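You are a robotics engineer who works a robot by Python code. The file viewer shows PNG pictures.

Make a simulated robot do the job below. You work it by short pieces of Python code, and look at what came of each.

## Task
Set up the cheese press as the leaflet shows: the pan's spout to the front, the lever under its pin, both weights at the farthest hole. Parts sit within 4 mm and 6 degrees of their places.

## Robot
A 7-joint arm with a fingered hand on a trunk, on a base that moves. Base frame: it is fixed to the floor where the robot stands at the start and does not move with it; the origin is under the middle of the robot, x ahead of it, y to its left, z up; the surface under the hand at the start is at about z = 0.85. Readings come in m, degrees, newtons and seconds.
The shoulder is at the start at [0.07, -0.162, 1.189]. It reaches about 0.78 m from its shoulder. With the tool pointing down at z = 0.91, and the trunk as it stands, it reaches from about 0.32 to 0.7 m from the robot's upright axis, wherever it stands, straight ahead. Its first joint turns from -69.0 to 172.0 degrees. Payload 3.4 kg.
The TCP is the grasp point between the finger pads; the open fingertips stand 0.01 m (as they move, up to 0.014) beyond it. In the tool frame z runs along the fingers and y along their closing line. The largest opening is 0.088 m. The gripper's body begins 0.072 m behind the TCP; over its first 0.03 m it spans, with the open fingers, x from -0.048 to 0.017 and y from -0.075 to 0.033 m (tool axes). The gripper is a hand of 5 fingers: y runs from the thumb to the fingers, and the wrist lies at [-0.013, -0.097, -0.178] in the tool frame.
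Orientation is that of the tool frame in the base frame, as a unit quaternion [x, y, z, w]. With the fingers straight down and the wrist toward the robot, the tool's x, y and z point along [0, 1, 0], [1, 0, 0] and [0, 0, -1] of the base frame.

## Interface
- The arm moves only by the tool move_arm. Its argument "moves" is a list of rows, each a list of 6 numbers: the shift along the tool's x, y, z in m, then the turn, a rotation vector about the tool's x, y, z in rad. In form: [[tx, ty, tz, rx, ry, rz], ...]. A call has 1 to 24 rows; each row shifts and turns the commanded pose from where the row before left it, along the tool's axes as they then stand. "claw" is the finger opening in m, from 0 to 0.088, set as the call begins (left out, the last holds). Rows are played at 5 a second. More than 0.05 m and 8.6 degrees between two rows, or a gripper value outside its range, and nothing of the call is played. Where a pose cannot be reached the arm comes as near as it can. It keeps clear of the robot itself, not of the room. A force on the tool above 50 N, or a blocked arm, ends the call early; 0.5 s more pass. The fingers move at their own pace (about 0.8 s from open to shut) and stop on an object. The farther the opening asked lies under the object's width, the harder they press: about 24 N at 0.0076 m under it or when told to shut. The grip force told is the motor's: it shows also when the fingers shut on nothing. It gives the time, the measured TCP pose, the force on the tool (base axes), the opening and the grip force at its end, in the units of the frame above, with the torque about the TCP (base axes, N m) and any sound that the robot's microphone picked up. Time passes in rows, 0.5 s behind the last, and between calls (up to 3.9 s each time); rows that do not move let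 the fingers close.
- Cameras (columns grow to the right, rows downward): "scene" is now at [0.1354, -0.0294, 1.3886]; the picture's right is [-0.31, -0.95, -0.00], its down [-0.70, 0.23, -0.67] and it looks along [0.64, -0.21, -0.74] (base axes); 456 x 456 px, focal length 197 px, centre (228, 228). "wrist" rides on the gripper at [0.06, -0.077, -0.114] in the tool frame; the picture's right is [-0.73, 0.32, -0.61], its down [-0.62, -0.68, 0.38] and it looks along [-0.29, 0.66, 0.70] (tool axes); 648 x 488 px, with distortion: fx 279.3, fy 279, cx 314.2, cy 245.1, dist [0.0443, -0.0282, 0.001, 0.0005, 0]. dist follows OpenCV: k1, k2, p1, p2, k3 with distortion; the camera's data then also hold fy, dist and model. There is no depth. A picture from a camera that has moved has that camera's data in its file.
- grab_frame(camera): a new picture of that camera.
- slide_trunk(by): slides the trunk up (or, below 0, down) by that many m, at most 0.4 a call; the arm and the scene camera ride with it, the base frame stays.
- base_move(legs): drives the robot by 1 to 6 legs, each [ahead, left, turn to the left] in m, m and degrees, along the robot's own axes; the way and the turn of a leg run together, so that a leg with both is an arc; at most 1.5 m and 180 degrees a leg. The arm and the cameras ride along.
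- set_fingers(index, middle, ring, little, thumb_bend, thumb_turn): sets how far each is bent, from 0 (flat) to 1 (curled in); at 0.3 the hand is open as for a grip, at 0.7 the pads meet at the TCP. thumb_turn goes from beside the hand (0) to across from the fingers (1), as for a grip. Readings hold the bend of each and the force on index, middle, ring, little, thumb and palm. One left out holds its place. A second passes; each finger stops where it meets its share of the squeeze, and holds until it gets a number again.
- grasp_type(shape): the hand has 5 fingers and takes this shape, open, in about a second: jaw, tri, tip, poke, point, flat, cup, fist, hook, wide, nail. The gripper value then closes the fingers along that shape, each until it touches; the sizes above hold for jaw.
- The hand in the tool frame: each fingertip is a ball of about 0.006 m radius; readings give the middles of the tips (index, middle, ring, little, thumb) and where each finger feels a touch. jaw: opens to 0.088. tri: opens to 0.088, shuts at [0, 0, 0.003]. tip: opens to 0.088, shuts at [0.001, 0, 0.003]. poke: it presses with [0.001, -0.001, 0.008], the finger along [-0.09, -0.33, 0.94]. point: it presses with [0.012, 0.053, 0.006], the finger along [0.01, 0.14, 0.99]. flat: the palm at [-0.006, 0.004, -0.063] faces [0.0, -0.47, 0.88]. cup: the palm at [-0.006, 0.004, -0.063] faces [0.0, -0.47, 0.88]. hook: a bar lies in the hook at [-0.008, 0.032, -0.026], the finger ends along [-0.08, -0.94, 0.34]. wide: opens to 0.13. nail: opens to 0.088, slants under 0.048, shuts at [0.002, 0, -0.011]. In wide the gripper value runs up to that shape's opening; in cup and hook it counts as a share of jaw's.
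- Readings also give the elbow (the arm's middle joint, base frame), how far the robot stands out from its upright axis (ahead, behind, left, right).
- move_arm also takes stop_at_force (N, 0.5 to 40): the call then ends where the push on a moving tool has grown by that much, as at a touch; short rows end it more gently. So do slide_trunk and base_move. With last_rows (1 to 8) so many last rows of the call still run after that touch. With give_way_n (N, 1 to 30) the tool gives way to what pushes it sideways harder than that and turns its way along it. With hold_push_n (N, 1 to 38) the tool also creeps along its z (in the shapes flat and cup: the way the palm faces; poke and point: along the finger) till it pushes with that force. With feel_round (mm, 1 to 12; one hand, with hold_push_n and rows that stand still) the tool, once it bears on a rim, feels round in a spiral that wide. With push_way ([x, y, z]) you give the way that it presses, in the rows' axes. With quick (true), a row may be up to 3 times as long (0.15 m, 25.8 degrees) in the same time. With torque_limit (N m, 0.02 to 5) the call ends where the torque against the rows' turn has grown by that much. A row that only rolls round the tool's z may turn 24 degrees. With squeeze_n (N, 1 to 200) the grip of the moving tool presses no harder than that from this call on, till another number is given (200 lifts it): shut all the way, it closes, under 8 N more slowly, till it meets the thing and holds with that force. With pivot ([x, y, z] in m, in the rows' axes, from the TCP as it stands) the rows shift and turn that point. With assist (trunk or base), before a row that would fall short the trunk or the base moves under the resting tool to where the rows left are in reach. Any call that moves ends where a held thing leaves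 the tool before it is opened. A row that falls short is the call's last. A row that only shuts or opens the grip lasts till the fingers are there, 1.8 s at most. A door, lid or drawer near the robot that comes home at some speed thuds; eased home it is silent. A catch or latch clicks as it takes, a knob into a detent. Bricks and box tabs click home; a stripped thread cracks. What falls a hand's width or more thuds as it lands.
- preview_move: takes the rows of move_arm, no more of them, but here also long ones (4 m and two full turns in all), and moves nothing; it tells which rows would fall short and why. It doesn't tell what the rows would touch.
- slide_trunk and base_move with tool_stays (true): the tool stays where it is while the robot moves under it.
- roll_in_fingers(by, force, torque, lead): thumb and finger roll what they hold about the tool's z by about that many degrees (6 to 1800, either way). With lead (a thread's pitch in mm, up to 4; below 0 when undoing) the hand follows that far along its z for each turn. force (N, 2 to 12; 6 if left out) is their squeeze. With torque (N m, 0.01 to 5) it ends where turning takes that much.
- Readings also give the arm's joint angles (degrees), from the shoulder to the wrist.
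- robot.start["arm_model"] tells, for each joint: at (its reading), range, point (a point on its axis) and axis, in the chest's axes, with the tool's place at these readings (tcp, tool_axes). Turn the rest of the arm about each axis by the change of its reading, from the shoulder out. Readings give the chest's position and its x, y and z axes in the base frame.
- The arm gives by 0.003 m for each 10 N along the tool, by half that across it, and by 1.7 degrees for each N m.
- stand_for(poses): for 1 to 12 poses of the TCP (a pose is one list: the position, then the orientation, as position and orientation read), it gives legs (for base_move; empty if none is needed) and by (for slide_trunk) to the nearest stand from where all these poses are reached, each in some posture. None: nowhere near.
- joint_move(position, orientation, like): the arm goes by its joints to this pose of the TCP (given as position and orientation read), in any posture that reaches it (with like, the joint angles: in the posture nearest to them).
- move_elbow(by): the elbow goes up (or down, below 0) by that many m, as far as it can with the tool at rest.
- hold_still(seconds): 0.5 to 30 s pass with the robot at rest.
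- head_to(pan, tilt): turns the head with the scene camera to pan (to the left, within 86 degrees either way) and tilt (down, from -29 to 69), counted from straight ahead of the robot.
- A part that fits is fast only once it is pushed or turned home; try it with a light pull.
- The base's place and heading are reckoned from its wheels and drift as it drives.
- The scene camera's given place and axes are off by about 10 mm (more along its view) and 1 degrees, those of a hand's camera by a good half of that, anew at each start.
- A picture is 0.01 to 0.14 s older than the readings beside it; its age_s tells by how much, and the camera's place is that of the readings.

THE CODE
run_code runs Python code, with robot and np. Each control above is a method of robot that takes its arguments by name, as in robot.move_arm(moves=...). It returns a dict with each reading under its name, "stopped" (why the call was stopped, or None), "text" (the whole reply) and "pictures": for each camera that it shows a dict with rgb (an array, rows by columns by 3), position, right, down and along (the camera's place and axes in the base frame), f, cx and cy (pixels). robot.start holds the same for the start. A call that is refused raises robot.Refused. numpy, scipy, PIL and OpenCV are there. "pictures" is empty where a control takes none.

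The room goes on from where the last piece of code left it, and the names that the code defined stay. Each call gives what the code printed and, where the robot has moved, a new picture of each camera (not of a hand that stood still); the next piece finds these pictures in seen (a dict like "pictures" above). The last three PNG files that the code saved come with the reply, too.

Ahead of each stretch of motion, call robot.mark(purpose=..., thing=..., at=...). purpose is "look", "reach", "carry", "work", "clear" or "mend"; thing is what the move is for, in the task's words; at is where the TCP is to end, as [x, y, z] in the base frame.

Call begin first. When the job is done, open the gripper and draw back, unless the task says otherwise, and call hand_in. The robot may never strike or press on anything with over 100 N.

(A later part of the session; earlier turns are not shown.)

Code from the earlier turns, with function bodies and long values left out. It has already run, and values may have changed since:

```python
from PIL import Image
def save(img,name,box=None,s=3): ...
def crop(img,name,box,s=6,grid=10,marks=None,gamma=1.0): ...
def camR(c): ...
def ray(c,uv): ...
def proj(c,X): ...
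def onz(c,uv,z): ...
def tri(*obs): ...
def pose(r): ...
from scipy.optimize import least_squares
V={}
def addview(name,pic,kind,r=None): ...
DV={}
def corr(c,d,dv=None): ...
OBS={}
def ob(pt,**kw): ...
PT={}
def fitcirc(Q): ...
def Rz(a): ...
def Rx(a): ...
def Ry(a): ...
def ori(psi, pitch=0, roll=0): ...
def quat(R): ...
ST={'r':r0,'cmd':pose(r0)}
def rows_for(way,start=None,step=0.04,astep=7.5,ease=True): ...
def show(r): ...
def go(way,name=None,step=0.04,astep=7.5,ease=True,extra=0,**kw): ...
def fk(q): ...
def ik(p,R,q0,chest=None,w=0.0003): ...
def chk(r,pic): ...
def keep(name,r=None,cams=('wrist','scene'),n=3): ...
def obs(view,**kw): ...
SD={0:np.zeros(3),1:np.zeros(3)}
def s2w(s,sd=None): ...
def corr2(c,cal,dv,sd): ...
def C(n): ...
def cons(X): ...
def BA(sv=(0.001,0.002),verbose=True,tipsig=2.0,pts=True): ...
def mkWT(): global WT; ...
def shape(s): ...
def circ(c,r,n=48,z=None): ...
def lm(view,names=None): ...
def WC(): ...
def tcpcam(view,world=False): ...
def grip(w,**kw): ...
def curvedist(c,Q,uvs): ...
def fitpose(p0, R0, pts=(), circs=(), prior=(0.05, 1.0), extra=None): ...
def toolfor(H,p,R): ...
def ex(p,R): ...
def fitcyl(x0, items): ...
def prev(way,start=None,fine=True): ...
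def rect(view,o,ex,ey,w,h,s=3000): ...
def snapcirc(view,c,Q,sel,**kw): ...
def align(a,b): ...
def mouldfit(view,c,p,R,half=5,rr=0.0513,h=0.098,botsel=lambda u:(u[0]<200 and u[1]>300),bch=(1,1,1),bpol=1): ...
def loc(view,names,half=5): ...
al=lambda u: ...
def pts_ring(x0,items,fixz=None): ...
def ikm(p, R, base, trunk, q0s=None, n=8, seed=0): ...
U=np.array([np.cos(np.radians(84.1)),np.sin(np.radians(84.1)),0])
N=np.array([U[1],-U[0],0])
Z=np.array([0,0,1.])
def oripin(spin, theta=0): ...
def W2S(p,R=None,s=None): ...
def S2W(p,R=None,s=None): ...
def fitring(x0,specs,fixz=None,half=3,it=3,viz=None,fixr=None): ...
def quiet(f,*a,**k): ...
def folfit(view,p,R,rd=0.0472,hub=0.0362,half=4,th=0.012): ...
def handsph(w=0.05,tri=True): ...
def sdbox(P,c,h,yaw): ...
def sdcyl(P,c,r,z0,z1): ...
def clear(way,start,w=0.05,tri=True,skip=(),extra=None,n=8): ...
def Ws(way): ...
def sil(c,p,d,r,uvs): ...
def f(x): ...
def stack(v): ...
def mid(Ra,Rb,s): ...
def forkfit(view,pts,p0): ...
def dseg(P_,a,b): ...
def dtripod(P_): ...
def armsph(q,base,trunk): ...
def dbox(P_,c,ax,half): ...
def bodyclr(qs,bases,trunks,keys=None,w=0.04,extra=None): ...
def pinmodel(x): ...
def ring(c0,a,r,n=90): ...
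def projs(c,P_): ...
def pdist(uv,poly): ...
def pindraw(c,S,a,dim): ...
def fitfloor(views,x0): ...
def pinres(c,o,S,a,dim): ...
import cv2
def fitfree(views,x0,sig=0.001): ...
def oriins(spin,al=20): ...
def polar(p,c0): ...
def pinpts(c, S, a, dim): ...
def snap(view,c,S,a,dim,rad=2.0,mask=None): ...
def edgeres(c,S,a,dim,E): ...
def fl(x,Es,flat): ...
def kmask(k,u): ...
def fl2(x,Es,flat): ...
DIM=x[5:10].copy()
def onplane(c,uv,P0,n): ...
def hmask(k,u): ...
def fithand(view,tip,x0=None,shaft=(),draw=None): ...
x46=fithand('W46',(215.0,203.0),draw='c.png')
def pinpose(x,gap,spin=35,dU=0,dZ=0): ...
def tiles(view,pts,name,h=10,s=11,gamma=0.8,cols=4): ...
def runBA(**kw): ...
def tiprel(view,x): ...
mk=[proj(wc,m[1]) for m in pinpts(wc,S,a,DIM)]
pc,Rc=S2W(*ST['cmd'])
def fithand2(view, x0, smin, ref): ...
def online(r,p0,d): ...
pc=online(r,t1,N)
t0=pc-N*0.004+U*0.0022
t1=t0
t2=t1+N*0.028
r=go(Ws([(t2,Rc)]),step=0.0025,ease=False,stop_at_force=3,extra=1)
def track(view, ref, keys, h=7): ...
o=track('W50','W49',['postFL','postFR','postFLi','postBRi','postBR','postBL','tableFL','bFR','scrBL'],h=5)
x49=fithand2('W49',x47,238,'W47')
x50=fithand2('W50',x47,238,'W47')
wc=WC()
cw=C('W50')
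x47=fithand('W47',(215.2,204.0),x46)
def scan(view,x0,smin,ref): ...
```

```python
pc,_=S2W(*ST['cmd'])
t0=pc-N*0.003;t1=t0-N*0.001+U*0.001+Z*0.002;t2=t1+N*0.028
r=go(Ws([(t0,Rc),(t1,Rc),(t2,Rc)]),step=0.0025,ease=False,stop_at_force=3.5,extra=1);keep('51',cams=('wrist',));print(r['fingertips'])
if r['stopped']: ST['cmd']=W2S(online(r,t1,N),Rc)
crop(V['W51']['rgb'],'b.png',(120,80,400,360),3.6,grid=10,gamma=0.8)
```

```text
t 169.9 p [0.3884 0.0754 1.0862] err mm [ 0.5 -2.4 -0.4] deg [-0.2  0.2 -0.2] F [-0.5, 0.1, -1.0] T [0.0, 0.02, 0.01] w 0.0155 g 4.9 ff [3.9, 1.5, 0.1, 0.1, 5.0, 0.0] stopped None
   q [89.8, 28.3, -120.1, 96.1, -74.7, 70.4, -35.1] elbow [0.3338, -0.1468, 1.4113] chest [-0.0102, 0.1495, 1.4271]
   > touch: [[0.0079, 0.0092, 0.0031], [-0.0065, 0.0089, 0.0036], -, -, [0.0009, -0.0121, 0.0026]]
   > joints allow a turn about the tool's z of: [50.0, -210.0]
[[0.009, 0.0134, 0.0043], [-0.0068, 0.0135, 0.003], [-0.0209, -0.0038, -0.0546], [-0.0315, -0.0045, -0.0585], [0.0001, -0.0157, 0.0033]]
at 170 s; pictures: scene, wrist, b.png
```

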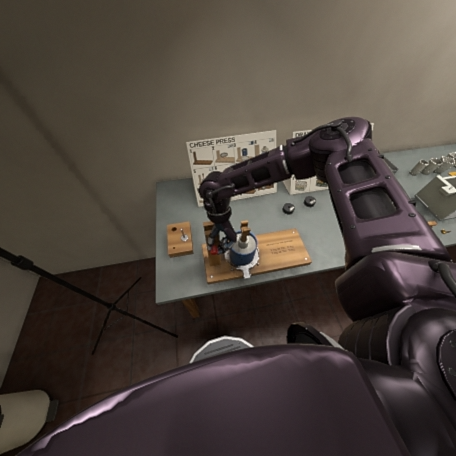

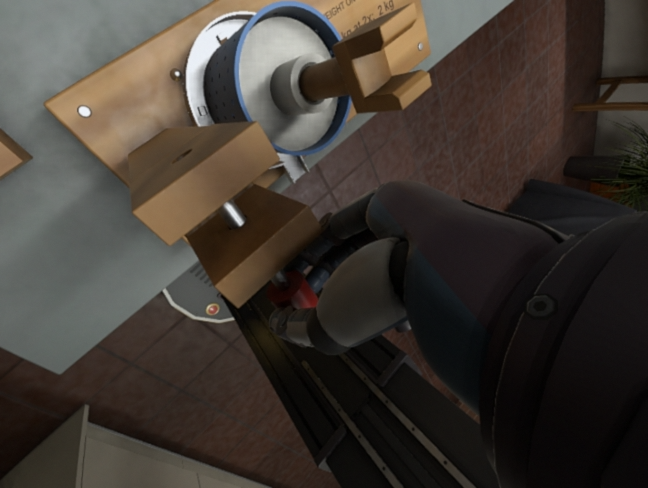

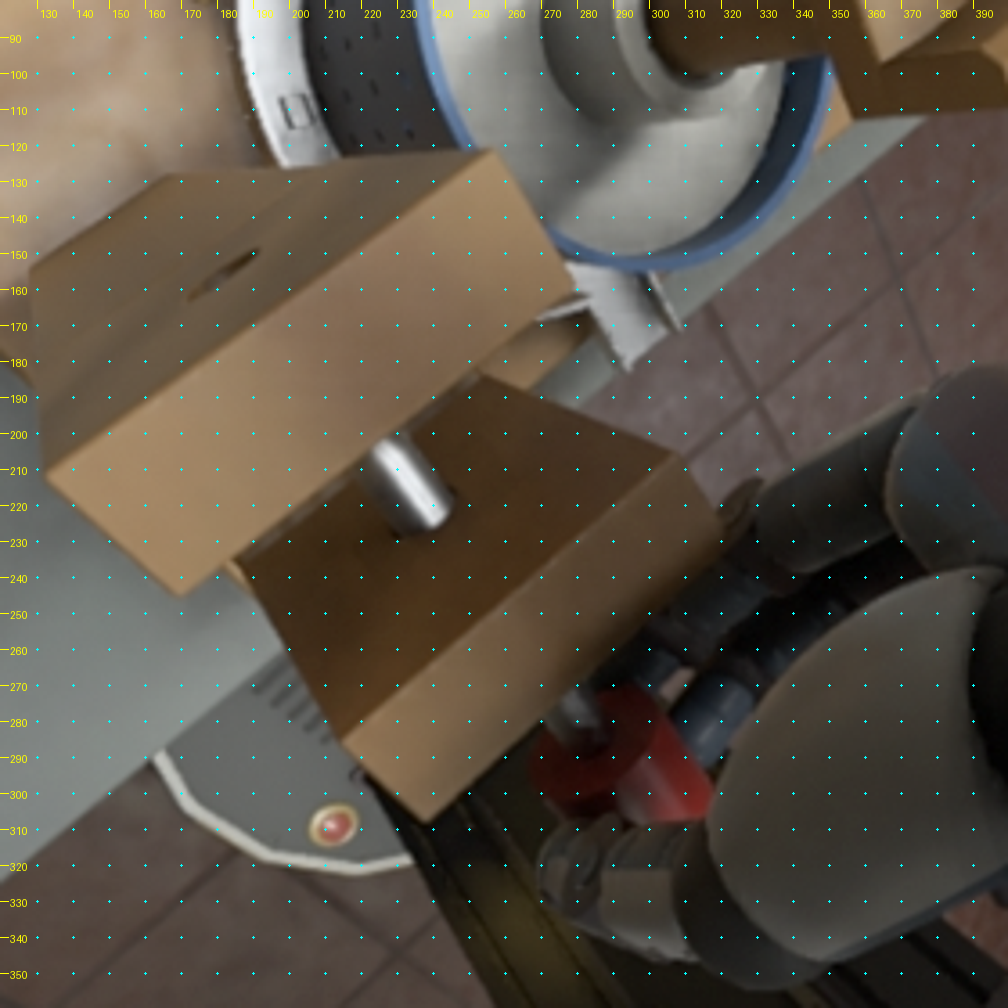

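```python
robot.mark(purpose='carry',thing='pin',at=(t2+N*0.018).tolist())
t1=t2-U*0.0005+N*0.002;t2=t1+N*0.0155
r=go(Ws([(t1,Rc),(t2,Rc)]),step=0.003,ease=False,stop_at_force=3.5,extra=1);keep('52',cams=('wrist',));print(r['fingertips'])
if r['stopped']: ST['cmd']=W2S(online(r,t1,N),Rc)
crop(V['W52']['rgb'],'b.png',(120,80,400,360),3.6,grid=10,gamma=0.8)
```

```text
t 171.7 p [0.4056 0.0718 1.0857] err mm [ 0.4 -3.6 -0.9] deg [-0.2  0.2 -0.2] F [0.2, -0.9, -0.4] T [0.01, -0.05, 0.03] w 0.0156 g 5.3 ff [3.9, 2.0, 0.0, 0.0, 4.8, 0.0] stopped None
   q [89.2, 27.3, -119.3, 91.2, -73.5, 71.9, -38.7] elbow [0.3341, -0.14, 1.4109] chest [-0.0105, 0.1492, 1.4271]
   > touch: [[0.0076, 0.0086, 0.0029], [-0.0073, 0.0095, 0.0043], -, -, [0.0008, -0.0123, 0.0027]]
   > joints allow a turn about the tool's z of: [40.0, -200.0]
[[0.009, 0.0134, 0.0043], [-0.0068, 0.0135, 0.003], [-0.0209, -0.0038, -0.0546], [-0.0315, -0.0045, -0.0585], [0.0001, -0.0157, 0.0033]]
at 172 s; pictures: scene, wrist, b.png
```

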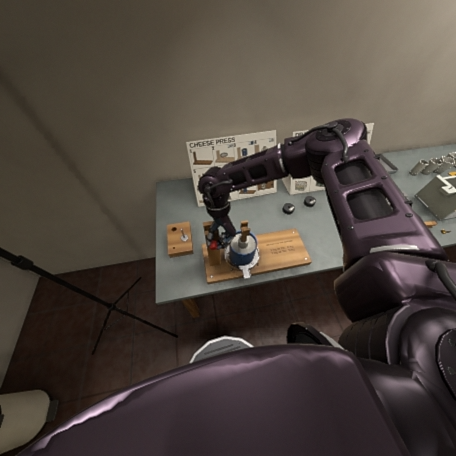

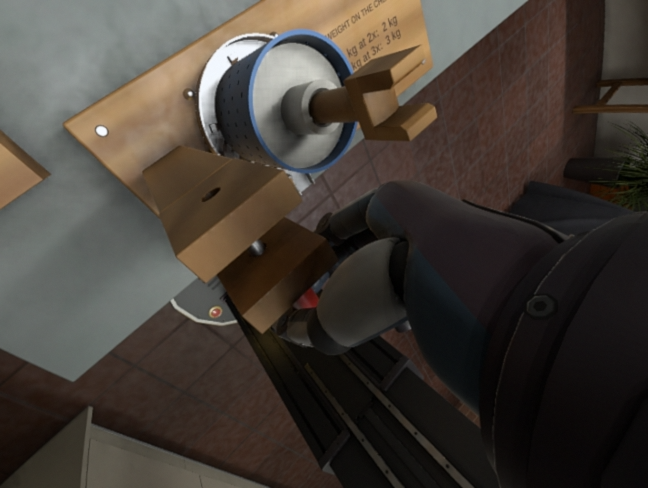

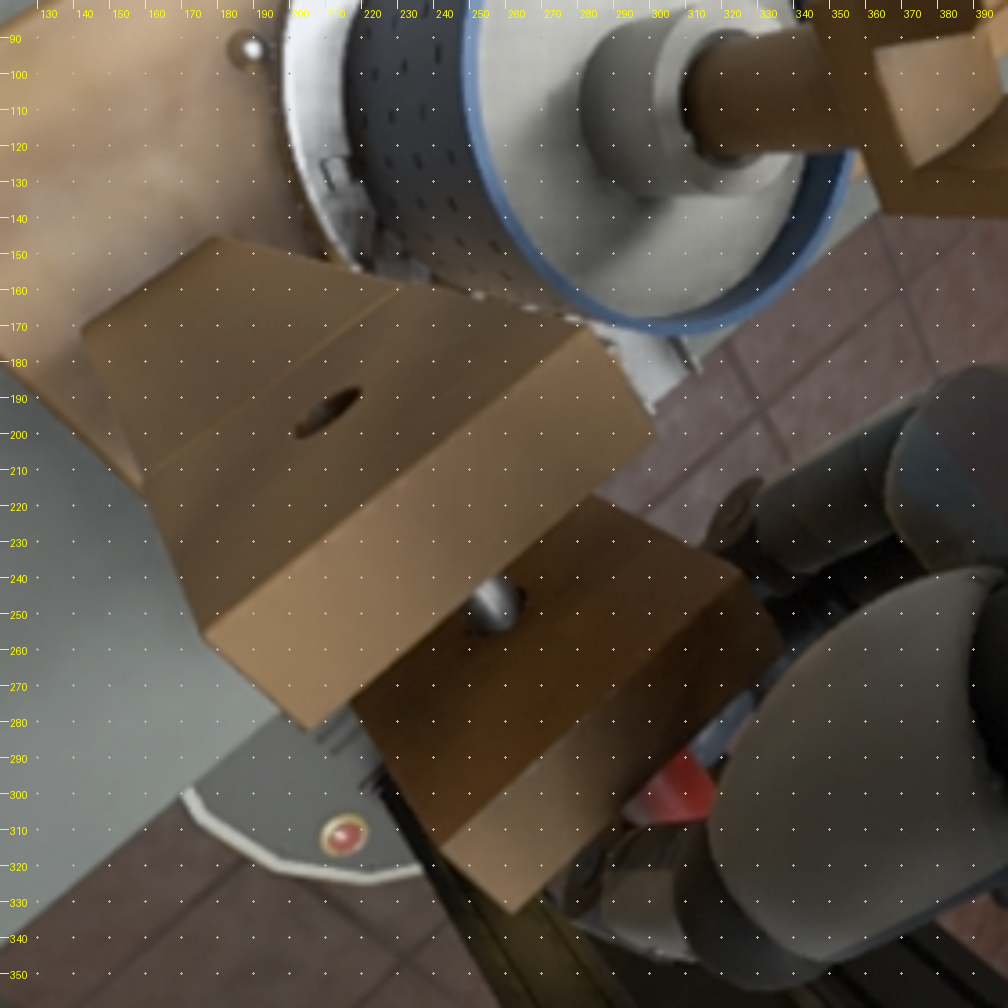

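```python
pc,_=S2W(*ST['cmd'])
robot.mark(purpose='work',thing='pin',at=(pc-N*0.011).tolist())
r=grip(0.034)
t0=pc-N*0.031+U*0.001+Z*0.002
r=go(Ws([(t0,Rc)]),step=0.012,ease=False);keep('53',cams=('wrist',))
r=grip(0.0)
t2=t0+N*0.026
r=go(Ws([(t2,Rc)]),step=0.003,ease=False,stop_at_force=5,extra=1);keep('54');print(r['fingertips'])
if r['stopped']: ST['cmd']=W2S(online(r,t0,N),Rc)
print('travel',(S2W(pose(r)[0])-t0)@N)
crop(V['W53']['rgb'],'a.png',(120,80,400,360),3.6,grid=10,gamma=0.8);crop(V['W54']['rgb'],'b.png',(120,80,400,360),3.6,grid=10,gamma=0.8)
```

```text
t 173.1 p [0.4077 0.0721 1.0856] err mm [ 2.5 -3.3 -1. ] deg [-0.2  0.2 -0.2] F [-0.8, 0.0, 0.4] T [0.03, 0.01, 0.02] w 0.0326 g 0.1 ff [0.0, 0.0, 0.0, 0.0, 0.0, 0.0] stopped None
   q [89.1, 27.3, -119.3, 91.1, -73.5, 71.9, -38.8] elbow [0.3367, -0.1386, 1.4074] chest [-0.0102, 0.1496, 1.4271]
   > mean force: [-0.2, -0.23, -0.05]
   > joints allow a turn about the tool's z of: [40.0, -200.0]
   tips [[0.0065, 0.0233, 0.0043], [-0.0073, 0.0222, 0.0032], [-0.0211, -0.006, -0.0473], [-0.0313, -0.0063, -0.0528], [-0.0002, -0.024, 0.0031]] [0.54, 0.54, 0.96, 0.97, 0.55, 1.0]
t 174.3 p [0.3753 0.0767 1.0884] err mm [ 0.8 -3.1 -0.2] deg [-0.3  0.2 -0.2] F [0.1, 0.1, -0.1] T [-0.03, 0.0, 0.01] w 0.0322 g 0.2 ff [0.0, 0.1, 0.0, 0.0, 0.1, 0.1] stopped None
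   q [90.1, 29.3, -120.2, 100.0, -76.1, 69.7, -32.0] elbow [0.3305, -0.1505, 1.4134] chest [-0.0104, 0.1495, 1.4271]
   > joints allow a turn about the tool's z of: [50.0, -210.0]
t 175.8 p [0.3755 0.0774 1.0873] err mm [ 1.  -2.4 -1.3] deg [-0.2  0.2 -0.2] F [-0.2, 0.4, 0.8] T [0.01, 0.02, 0.0] w 0.0 g 5.1 ff [0.0, 0.0, 0.1, 0.1, 0.0, 0.0] stopped None
   q [90.0, 29.3, -120.2, 100.0, -76.1, 69.7, -32.0] elbow [0.3304, -0.1529, 1.4112] chest [-0.0103, 0.1495, 1.4271]
   > mean force: [0.16, 0.02, -0.05]
   > joints allow a turn about the tool's z of: [50.0, -210.0]
   tips [[0.0081, 0.0025, 0.003], [-0.0074, 0.0032, 0.0032], [-0.0211, -0.0062, -0.0469], [-0.0299, -0.0069, -0.0518], [0.0002, -0.005, 0.0032]] [0.7, 0.71, 0.95, 0.96, 0.7, 1.0]
t 178.2 p [0.3937 0.0746 1.0889] err mm [-6.7 -2.3  0.3] deg [-0.2  0.2 -0.2] F [-2.7, 0.2, 0.0] T [-0.01, 0.0, -0.04] w 0.0 g 5.3 ff [3.0, 0.1, 0.0, 0.0, 0.0, 0.0] stopped stopped in row 9: the force on the tool changed by as much as was asked; the commanded pose now lies on the row's line, as far along as the tool got
   q [89.4, 28.2, -119.1, 94.9, -74.6, 71.4, -35.7] elbow [0.3306, -0.1459, 1.4093] chest [-0.0111, 0.1489, 1.4265]
   > touch: [[0.0119, 0.0049, -0.01], -, -, -, -]
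   > joints allow a turn about the tool's z of: [40.0, -200.0]
   > stopped in row 9: the force on the tool changed by as much as was asked; the commanded pose now lies on the row's line, as far along as the tool got
[[0.0064, 0.0003, 0.0039], [-0.0075, 0.0009, 0.0033], [-0.021, -0.0041, -0.0539], [-0.0312, -0.006, -0.0566], [-0.0002, -0.0051, 0.0027]]
travel 0.01961432030436336
at 179 s; pictures: scene, wrist, a.png, b.png
```

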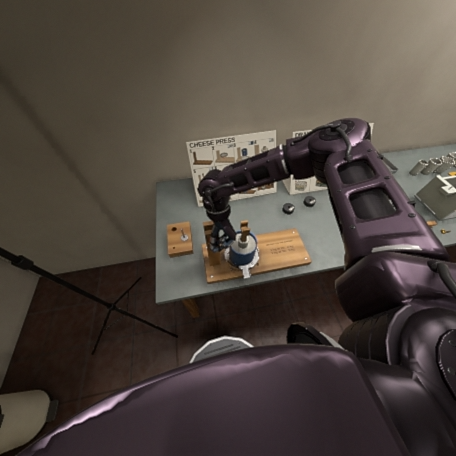

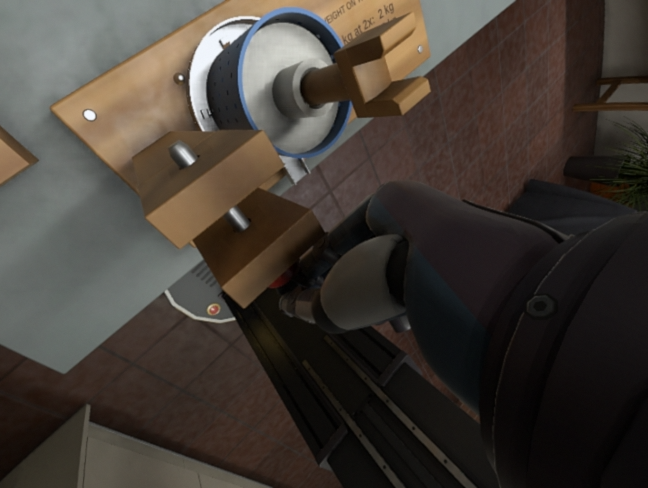

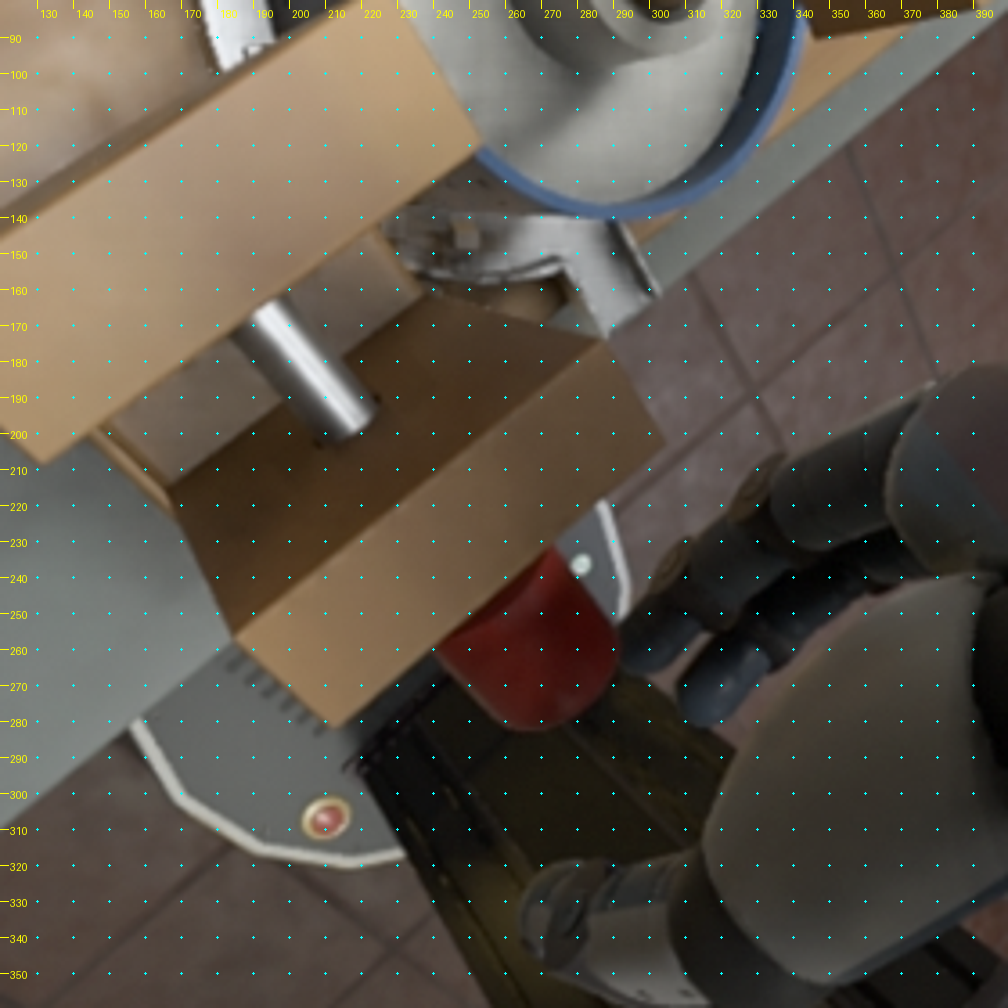

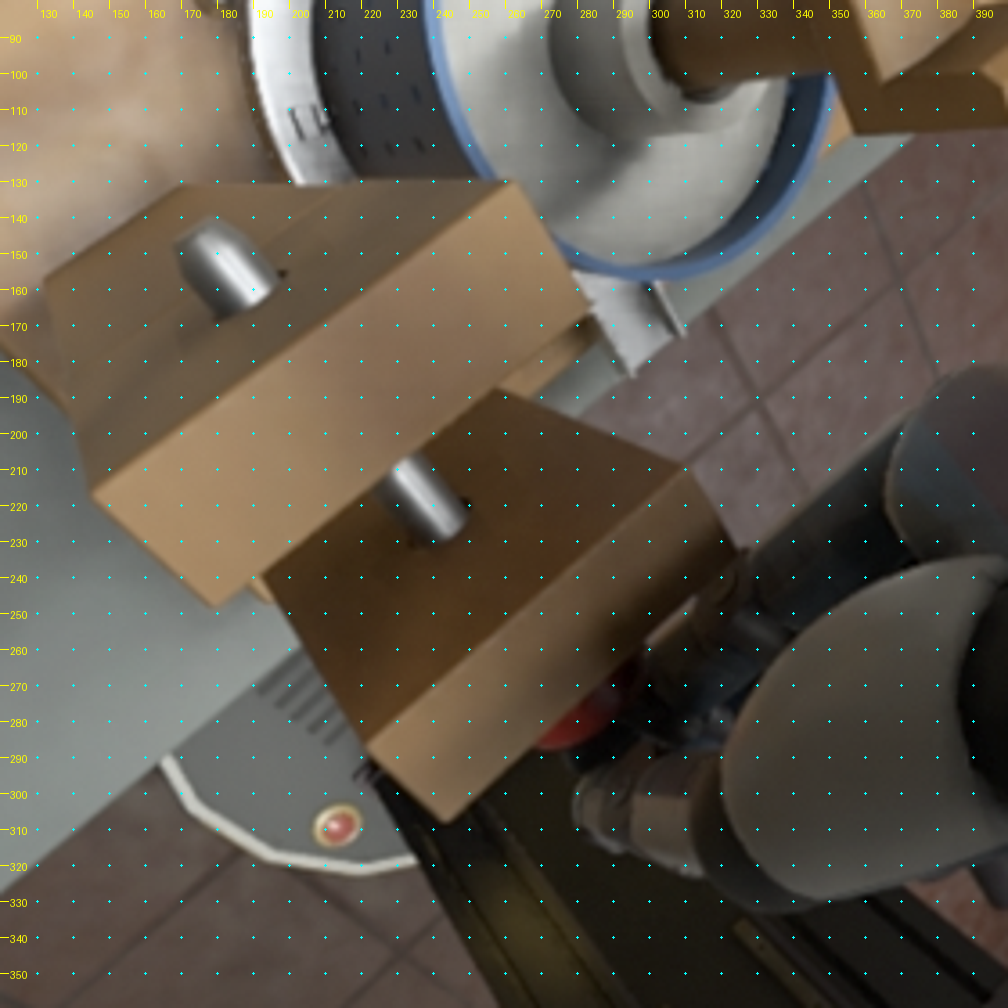

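```python
obs('W54',postFL=(243.2,308.2),postFLi=(221.0,287.8),postFRi=(310.4,208.2),postBL=(144.3,216.8),postBR=(262.2,129.3))
runBA(verbose=False);cw=C('W54');print({k:(proj(cw,PT[k])-OBS[k]['W54']).round(1).tolist() for k in OBS if 'W54' in OBS[k]})
for d in(0.050,0.053,0.055,0.057): print(d,proj(cw,PT['hole']+N*d-Z*0.0005))
crop(V['W54']['rgb'],'a.png',(155,125,215,185),14,grid=5,gamma=0.8,marks=[proj(cw,PT['hole']+N*d-Z*0.0005) for d in(0.0477,0.052,0.0552)])
for v in V:
    c=C(v) if V[v]['stand'] in SD else None
    P_=np.array([0.80,-0.15,0.98]);
    if c is not None and v[0]=='W' and (P_-c['position'])@c['along']>0.05:
        u=proj(c,P_)
        if 0<u[0]<648 and 0<u[1]<488: print(v,u.round(0),np.linalg.norm(P_-c['position']).round(2),end='; ')
print()
for v in V:
    c=C(v);P_=np.array([0.37,-0.8,0.88])
    if (P_-c['position'])@c['along']>0.05:
        u=proj(c,P_);h,w=V[v]['rgb'].shape[:2]
        if 0<u[0]<w and 0<u[1]<h: print(v,u.round(0),np.linalg.norm(P_-c['position']).round(2),end='; ')
```

```text
{'postFL': [0.1, -0.2], 'postBR': [0.1, -0.4], 'postBL': [-0.2, 0.5], 'postFRi': [0.1, 0.7], 'postFLi': [-0.2, -0.7]}
0.05 [184.2443 156.1776]
0.053 [178.5006 149.2565]
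0.055 [174.5637 144.5118]
0.057 [170.538  139.6592]
W0 [295. 222.] 0.64; W1 [242. 174.] 0.63; W3 [463. 250.] 0.64; W4 [519. 219.] 0.65; W5 [534. 210.] 0.66; W6 [535. 210.] 0.66; W7 [506. 225.] 0.66; W8 [553. 376.] 0.49; W9 [563. 354.] 0.5; W10 [564. 355.] 0.5; W11 [415. 247.] 0.33; W12a [486. 213.] 0.31; W12 [474. 216.] 0.31; W13 [475. 213.] 0.32; W14 [415. 239.] 0.34; W15 [490. 242.] 0.49; W16 [500. 239.] 0.48; W17 [500. 240.] 0.48; W18 [451. 249.] 0.52; W19 [509. 410.] 0.77; W20 [577. 286.] 0.6; W21 [616. 277.] 0.6; W22 [450. 256.] 0.51; W23 [466. 248.] 0.5; W24 [482. 244.] 0.49; W25 [404. 244.] 0.49; W26 [517. 329.] 0.49; W27 [554. 325.] 0.48; W28 [348. 181.] 0.53; W29 [372. 161.] 0.51; W30 [372. 160.] 0.51; W31 [353. 175.] 0.53; W32 [501. 200.] 0.55; W33 [528. 187.] 0.54; W34 [468. 212.] 0.57; 
S0 [410. 223.] 0.95; S1 [377. 233.] 0.83; S3 [377. 234.] 0.84; S4 [376. 234.] 0.84; S5 [377. 233.] 0.84; S6 [377. 233.] 0.84; S7 [377. 233.] 0.84; S8 [376. 234.] 0.84; S9 [376. 234.] 0.84; S10 [376. 234.] 0.84; S11 [378. 233.] 0.84; S12a [377. 233.] 0.84; S12 [377. 234.] 0.84; S13 [377. 234.] 0.84; S14 [378. 233.] 0.84; S15 [378. 233.] 0.84; S16 [377. 233.] 0.84; S17 [377. 233.] 0.84; S18 [377. 233.] 0.84; S19 [418. 218.] 1.19; S20 [420. 217.] 1.19; S22 [419. 217.] 1.19; S23 [419. 217.] 1.19; S24 [419. 217.] 1.19; W25 [290. 176.] 0.86; S25 [419. 217.] 1.19; W26 [440. 421.] 1.11; S26 [436. 220.] 1.22; W27 [331. 267.] 1.1; S28 [434. 222.] 1.22; S29 [434. 222.] 1.22; S30 [434. 222.] 1.22; S31 [434. 222.] 1.22; W32 [623. 478.] 1.12; S32 [433. 223.] 1.23; W33 [641. 476.] 1.12; W34 [597. 471.] 1.14; S34 [431. 225.] 1.23; S35 [431. 225.] 1.23; W38 [566.  91.] 1.93; W39 [647.  66.] 2.0; W44 [641.   1.] 2.0; W45 [443.  79.] 1.89; S46 [402. 225.] 1.21; S47 [403. 225.] 1.21; S54 [402. 225.]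 1.21;
at 179 s; pictures: a.png
```

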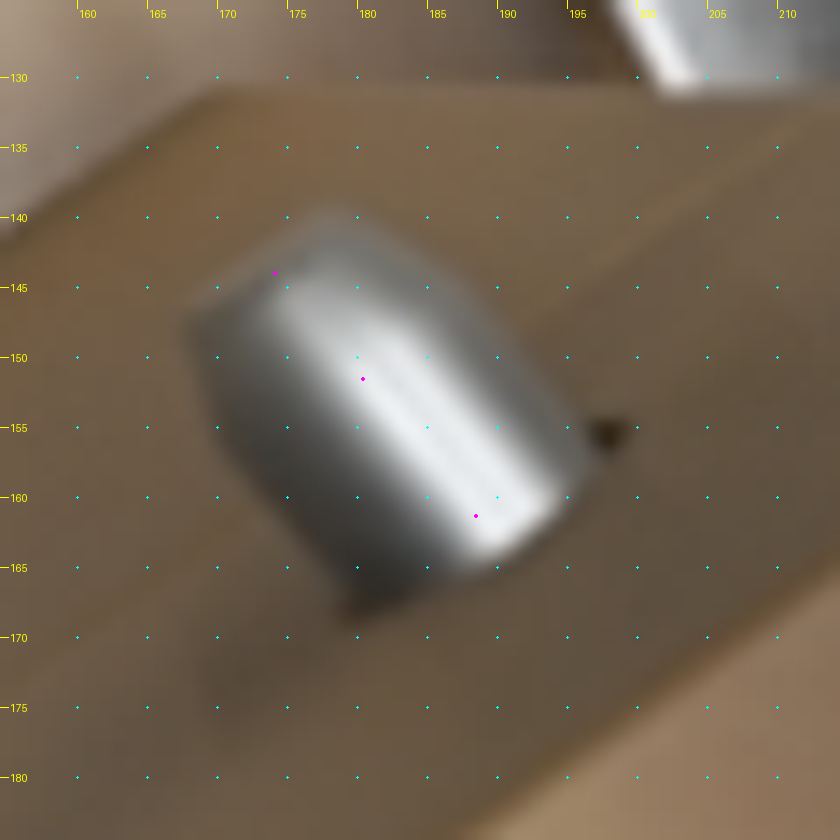

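```python
def rect(view,P0,ex,ey,w,h,res=0.0005,gamma=1.0):
    c=C(view);xs=np.arange(0,w,res);ys=np.arange(0,h,res);G=P0+xs[None,:,None]*ex+ys[:,None,None]*ey
    uv=proj(c,G.reshape(-1,3)).reshape(len(ys),len(xs),2).astype(np.float32)
    im=cv2.remap(V[view]['rgb'],uv[...,0],uv[...,1],cv2.INTER_CUBIC);return (255*(im/255.)**gamma).astype(np.uint8)
Image.fromarray(V['W12a']['rgb']).resize((1296,976),Image.BICUBIC).save('a.png')
crop(np.mean([V[k]['rgb'] for k in('S12','S13')],0).astype(np.uint8),'b.png',(320,195,440,265),8.5,grid=10,gamma=0.8)
crop(V['W25']['rgb'],'c.png',(230,130,350,230),8,grid=10,gamma=0.8)
```

```text
at 179 s; pictures: a.png, b.png, c.png
```

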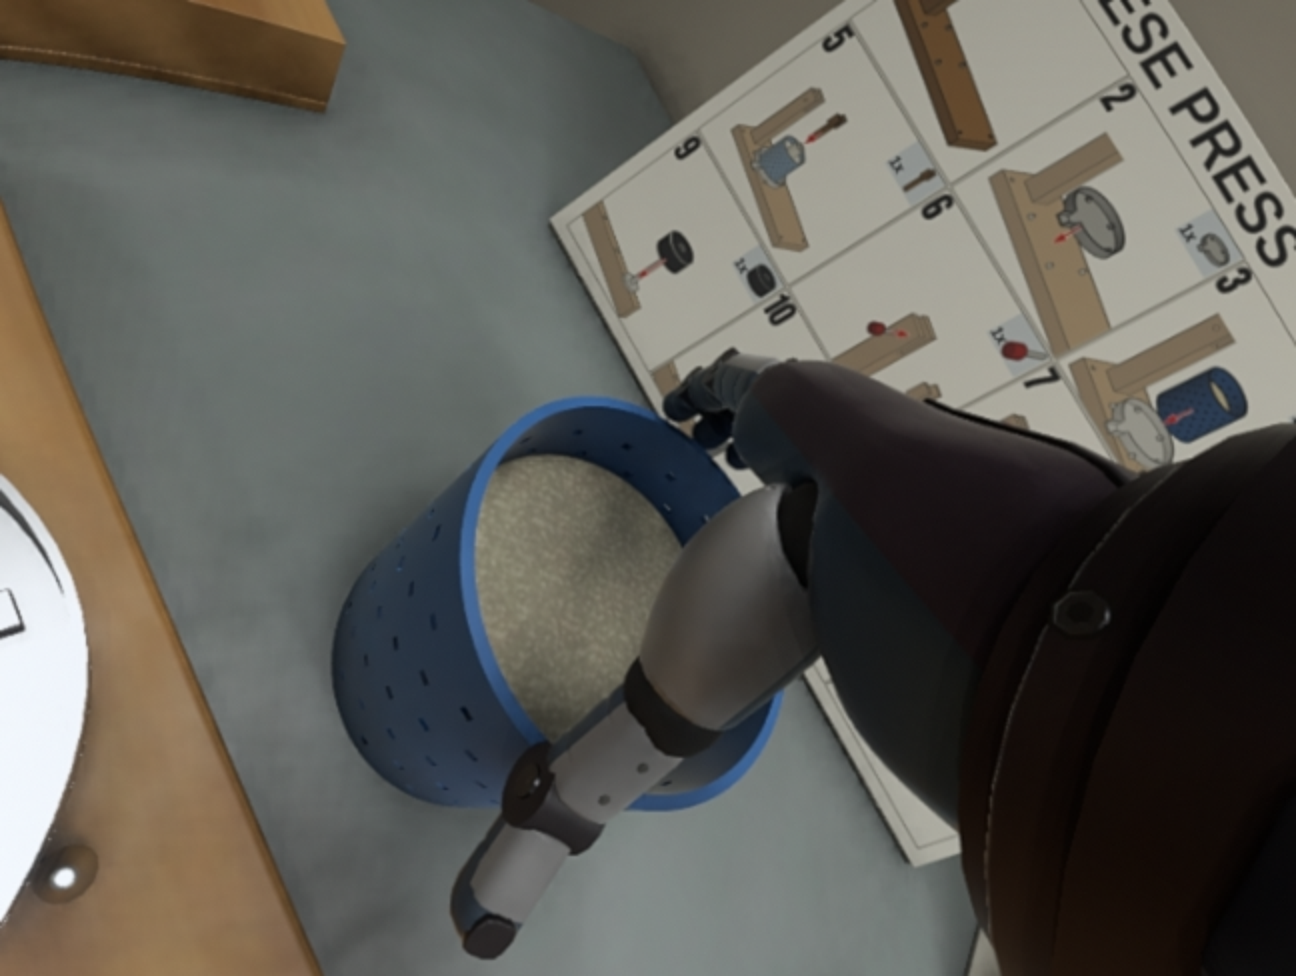

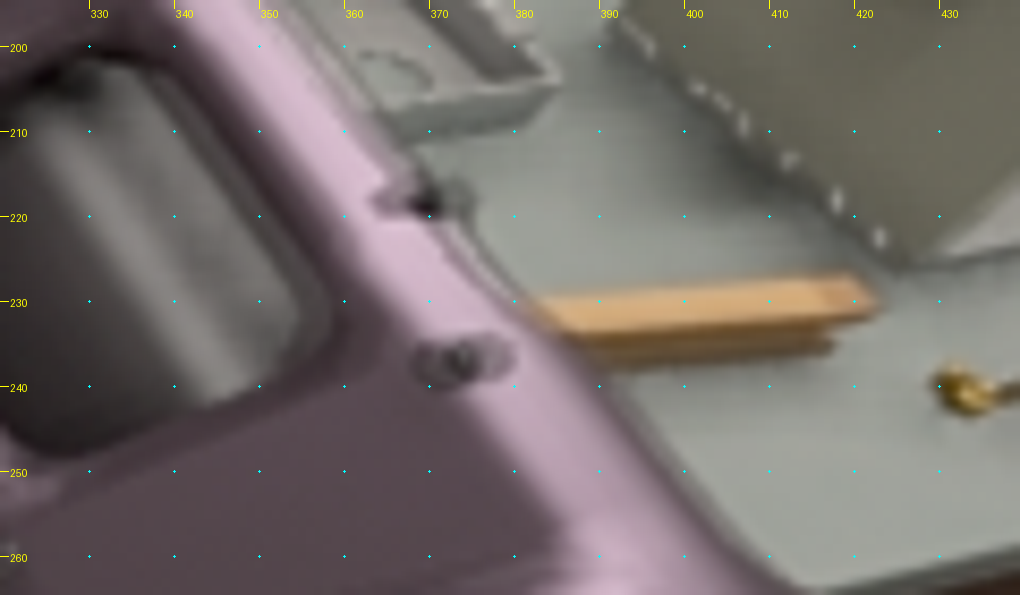

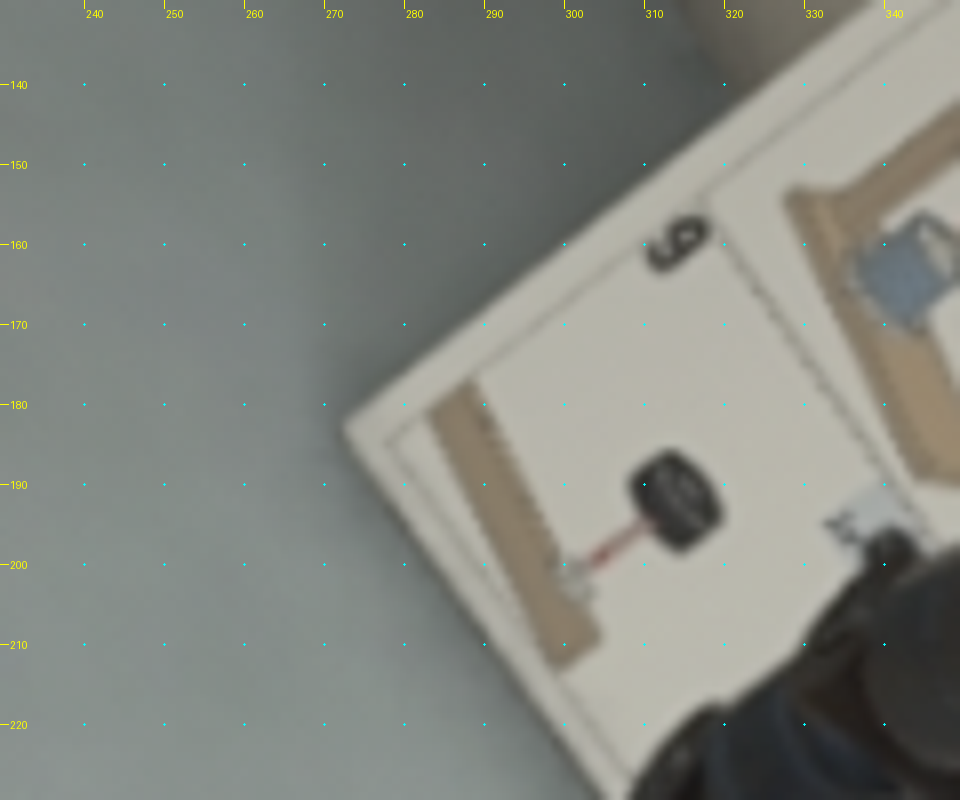

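```python
def rot(view,c0,ang,h,s,gamma=0.9):
    M=cv2.getRotationMatrix2D((float(c0[0]),float(c0[1])),ang,s);M[:,2]+=np.array([h*s,h*s*0.75])-c0
    im=cv2.warpAffine(V[view]['rgb'],M,(int(2*h*s),int(1.5*h*s)),flags=cv2.INTER_CUBIC);return (255*(im/255.)**gamma).astype(np.uint8)
for nm,v in(('a.png','W29'),('b.png','W31'),('c.png','W1')):
    c=C(v);P0=np.array([0.80,-0.2,0.95]);u=proj(c,P0);d=proj(c,P0-U*0.05)-u
    Image.fromarray(rot(v,u,np.degrees(np.arctan2(d[1],d[0])),75,7)).save(nm)
```

```text
at 179 s; pictures: a.png, b.png, c.png
```

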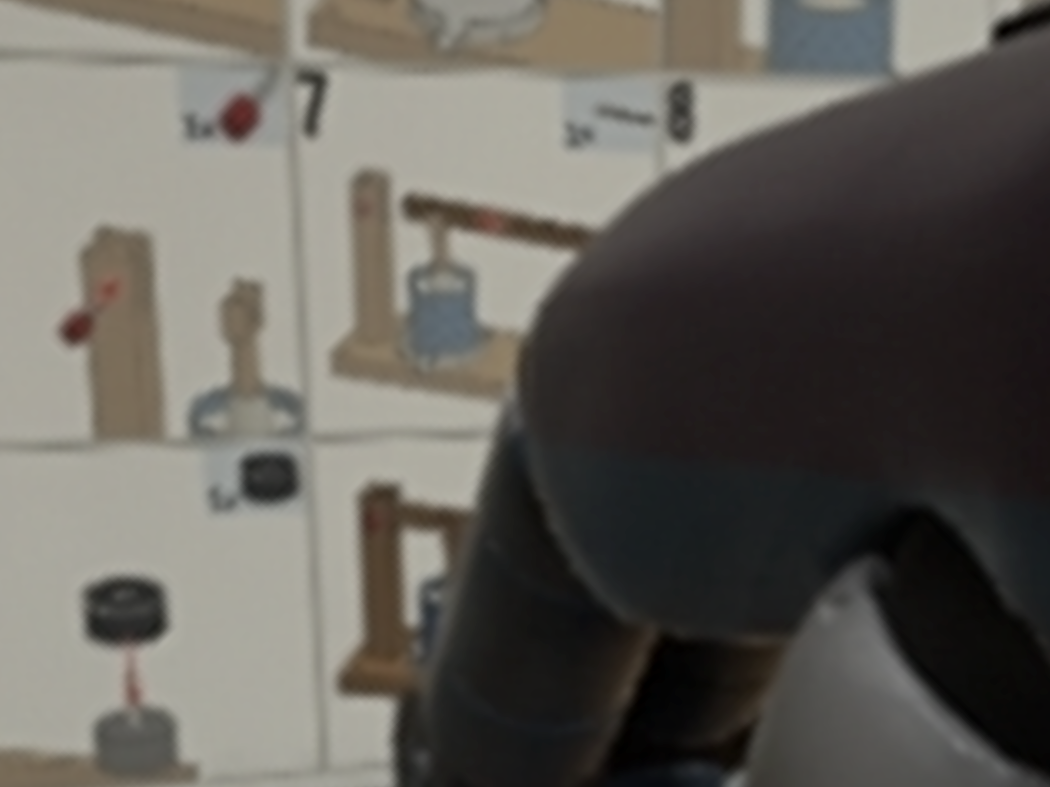

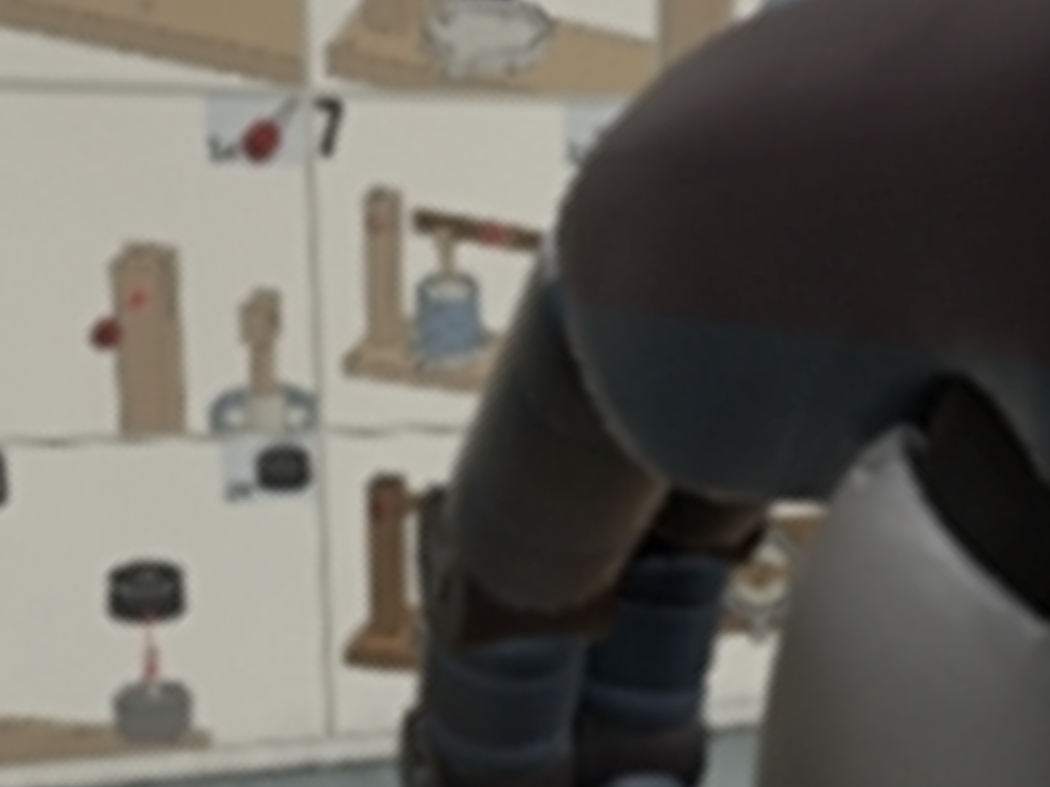

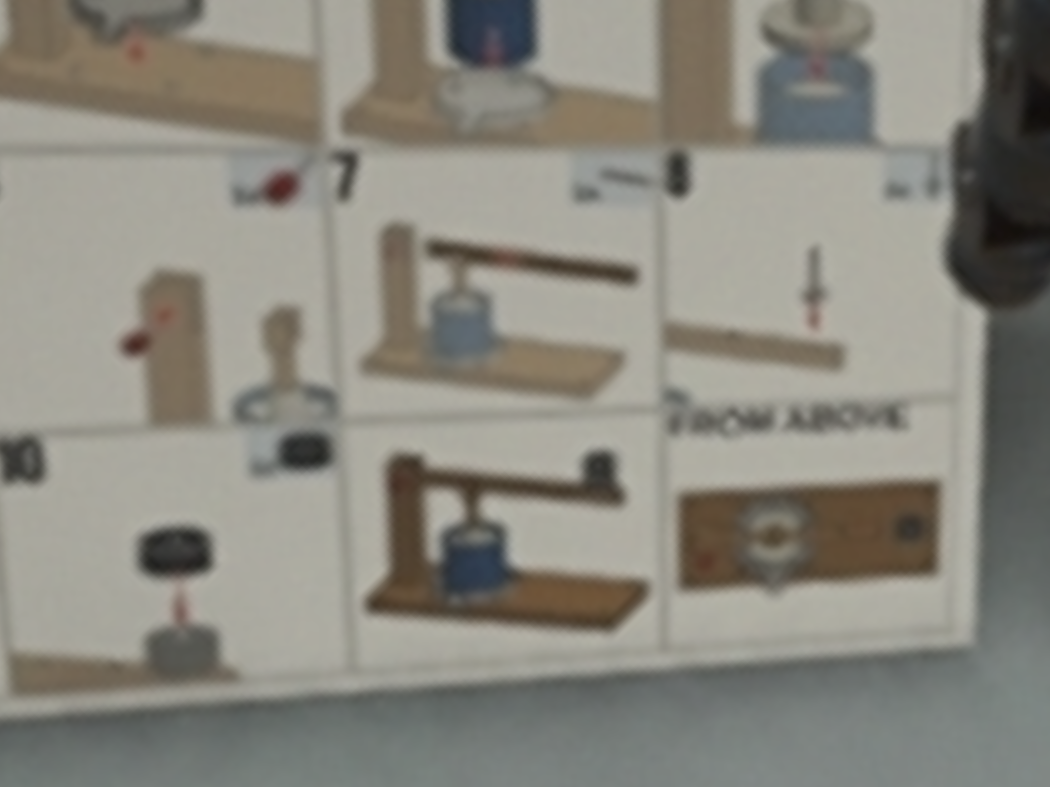

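```python
LG=np.array([0.379,-0.77,0.869]);RL=ori(166.4)
QP=[[50,40,-119,73,-98,66,40],[98,-2,-143,97,-80,73,6]]
for hd in(0,-20,-40):
  for x in(-0.03,0.03):
    print(hd,x,[(y,)+(lambda m:(float(m[0]),m[1].astype(int).tolist()))(ikm(LG,RL,(x,y,hd),0.25,QP)) for y in(-0.45,-0.55,-0.65,-0.75)])
Image.fromarray(V['S1']['rgb']).resize((1000,1000),Image.BICUBIC).save('a.png')
```

```text
0 -0.03 [(-0.45, -8.1, [51, 20, -128, 12, -44, 76, -2]), (-0.55, -3.9, [51, 11, -130, 12, -43, 78, 8]), (-0.65, -3.2, [49, 2, -101, 12, -72, 80, 19]), (-0.75, -6.2, [48, -8, -96, 12, -79, 77, 29])]
0 0.03 [(-0.45, 5.6, [49, 27, -117, 25, -57, 75, 4]), (-0.55, 12.3, [53, 26, -116, 45, -63, 69, 24]), (-0.65, 14.4, [53, 16, -117, 48, -63, 67, 36]), (-0.75, 11.8, [51, 1, -114, 36, -64, 69, 41])]
-20 -0.03 [(-0.45, -16.8, [53, 3, -97, 12, -88, 78, 3]), (-0.55, -13.3, [51, -6, -98, 12, -88, 79, 11]), (-0.65, -13.2, [49, -14, -96, 12, -90, 78, 20]), (-0.75, -16.5, [47, -23, -106, 12, -82, 73, 29])]
-20 0.03 [(-0.45, -7.3, [53, 4, -129, 12, -55, 78, 1]), (-0.55, -3.6, [50, -5, -124, 12, -61, 79, 10]), (-0.65, -3.4, [46, -14, -102, 12, -84, 81, 21]), (-0.75, -6.9, [43, -23, -99, 12, -90, 77, 30])]
-40 -0.03 [(-0.45, -27.5, [54, -14, -113, 12, -84, 73, 3]), (-0.55, -24.0, [50, -22, -107, 12, -90, 75, 11]), (-0.65, -24.3, [45, -23, -90, 22, -110, 77, 23]), (-0.75, -29.6, [39, -23, -90, 35, -114, 75, 35])]
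-40 0.03 [(-0.45, -17.4, [53, -13, -122, 12, -75, 76, 2]), (-0.55, -13.7, [48, -20, -108, 12, -90, 79, 11]), (-0.65, -13.8, [42, -23, -93, 21, -109, 81, 24]), (-0.75, -19.3, [36, -23, -90, 35, -116, 80, 37])]
at 179 s; pictures: a.png
```

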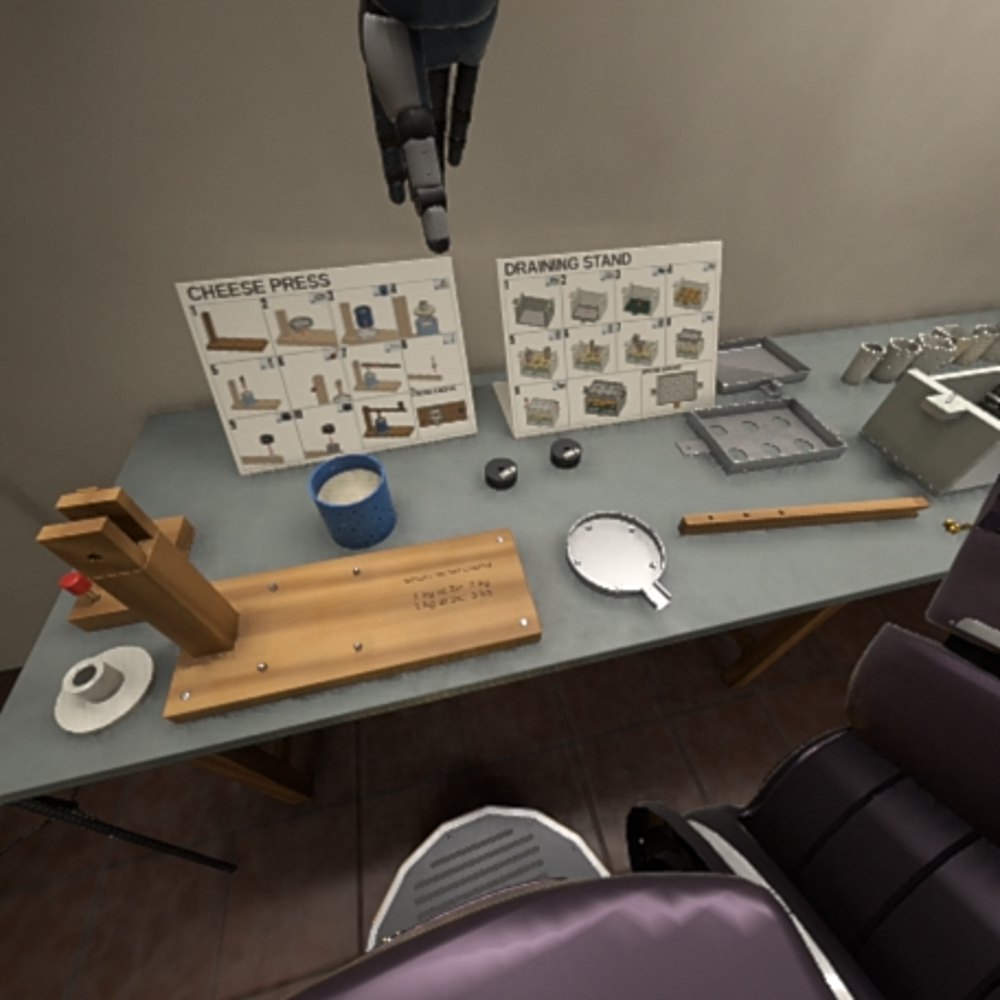

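```python
c=C('S1')
for nm,px,z in[('leg foot',(333,311),0.0),('crate FL',(427,225),0.851),('crate BL',(393,196),0.851),('crate top',(414,168),0.97),('brass',(433,240),0.86),('tray FL',(331,216),0.851),('tray FR',(385,206),0.851),('mouth',(422,229),0.884),('holeend',(311,235),0.884)]: print(nm,onz(c,px,z).round(3))
print([PT[k].round(4) for k in('h1','h2','h3')])
for hd in(0,10,20):
  for tr in(0.2,0.255):
    print(hd,tr,[(y,)+(lambda m:(float(m[0]),m[1].astype(int).tolist()))(ikm(LG,RL,(0.035,y,hd),tr,QP[:1])) for y in(-0.5,-0.56,-0.62)],[float(ikm(LG+Z*h,RL,(0.035,-0.56,hd),tr,QP[:1])[0]) for h in(0.05,0.1,0.15)])
```

```text
leg foot [ 0.34  -1.024  0.   ]
crate FL [ 0.356 -1.042  0.851]
crate BL [ 0.525 -1.064  0.851]
crate top [ 0.542 -1.092  0.97 ]
brass [ 0.295 -0.98   0.86 ]
tray FL [ 0.508 -0.734  0.851]
tray FR [ 0.487 -0.979  0.851]
mouth [ 0.334 -0.955  0.884]
holeend [ 0.432 -0.579  0.884]
[array([ 0.4166, -0.6167,  0.8841]), array([ 0.404 , -0.6712,  0.8841]), array([ 0.3908, -0.7256,  0.8841])]
0 0.2 [(-0.5, 12.3, [61, 38, -120, 62, -64, 69, 27]), (-0.56, 14.1, [61, 34, -119, 67, -66, 67, 36]), (-0.62, 15.3, [61, 28, -118, 68, -67, 66, 44])] [13.4, 12.1, 10.3]
0 0.255 [(-0.5, 10.7, [51, 28, -116, 39, -61, 70, 16]), (-0.56, 13.1, [52, 25, -116, 46, -64, 68, 26]), (-0.62, 14.1, [52, 20, -115, 48, -65, 67, 34])] [14.1, 13.5, 12.2]
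10 0.2 [(-0.5, 15.4, [55, 52, -113, 69, -66, 66, 29]), (-0.56, 17.0, [56, 47, -112, 74, -69, 64, 39]), (-0.62, 18.2, [57, 41, -112, 76, -70, 63, 47])] [15.3, 12.8, 9.7]
10 0.255 [(-0.5, 15.5, [47, 42, -110, 49, -62, 66, 19]), (-0.56, 17.4, [48, 39, -109, 56, -66, 64, 29]), (-0.62, 18.4, [49, 33, -109, 58, -68, 63, 38])] [17.1, 15.5, 13.1]
20 0.2 [(-0.5, 18.9, [45, 63, -104, 73, -66, 62, 28]), (-0.56, 20.3, [47, 59, -104, 79, -70, 61, 39]), (-0.62, 21.2, [49, 53, -105, 82, -72, 60, 48])] [17.7, 13.8, 8.4]
20 0.255 [(-0.5, 19.7, [38, 53, -103, 55, -61, 61, 19]), (-0.56, 21.3, [40, 50, -102, 62, -66, 60, 30]), (-0.62, 22.2, [42, 45, -102, 65, -69, 59, 39])] [20.4, 18.0, 14.2]
at 179 s; pictures: none, as the robot has not moved
```

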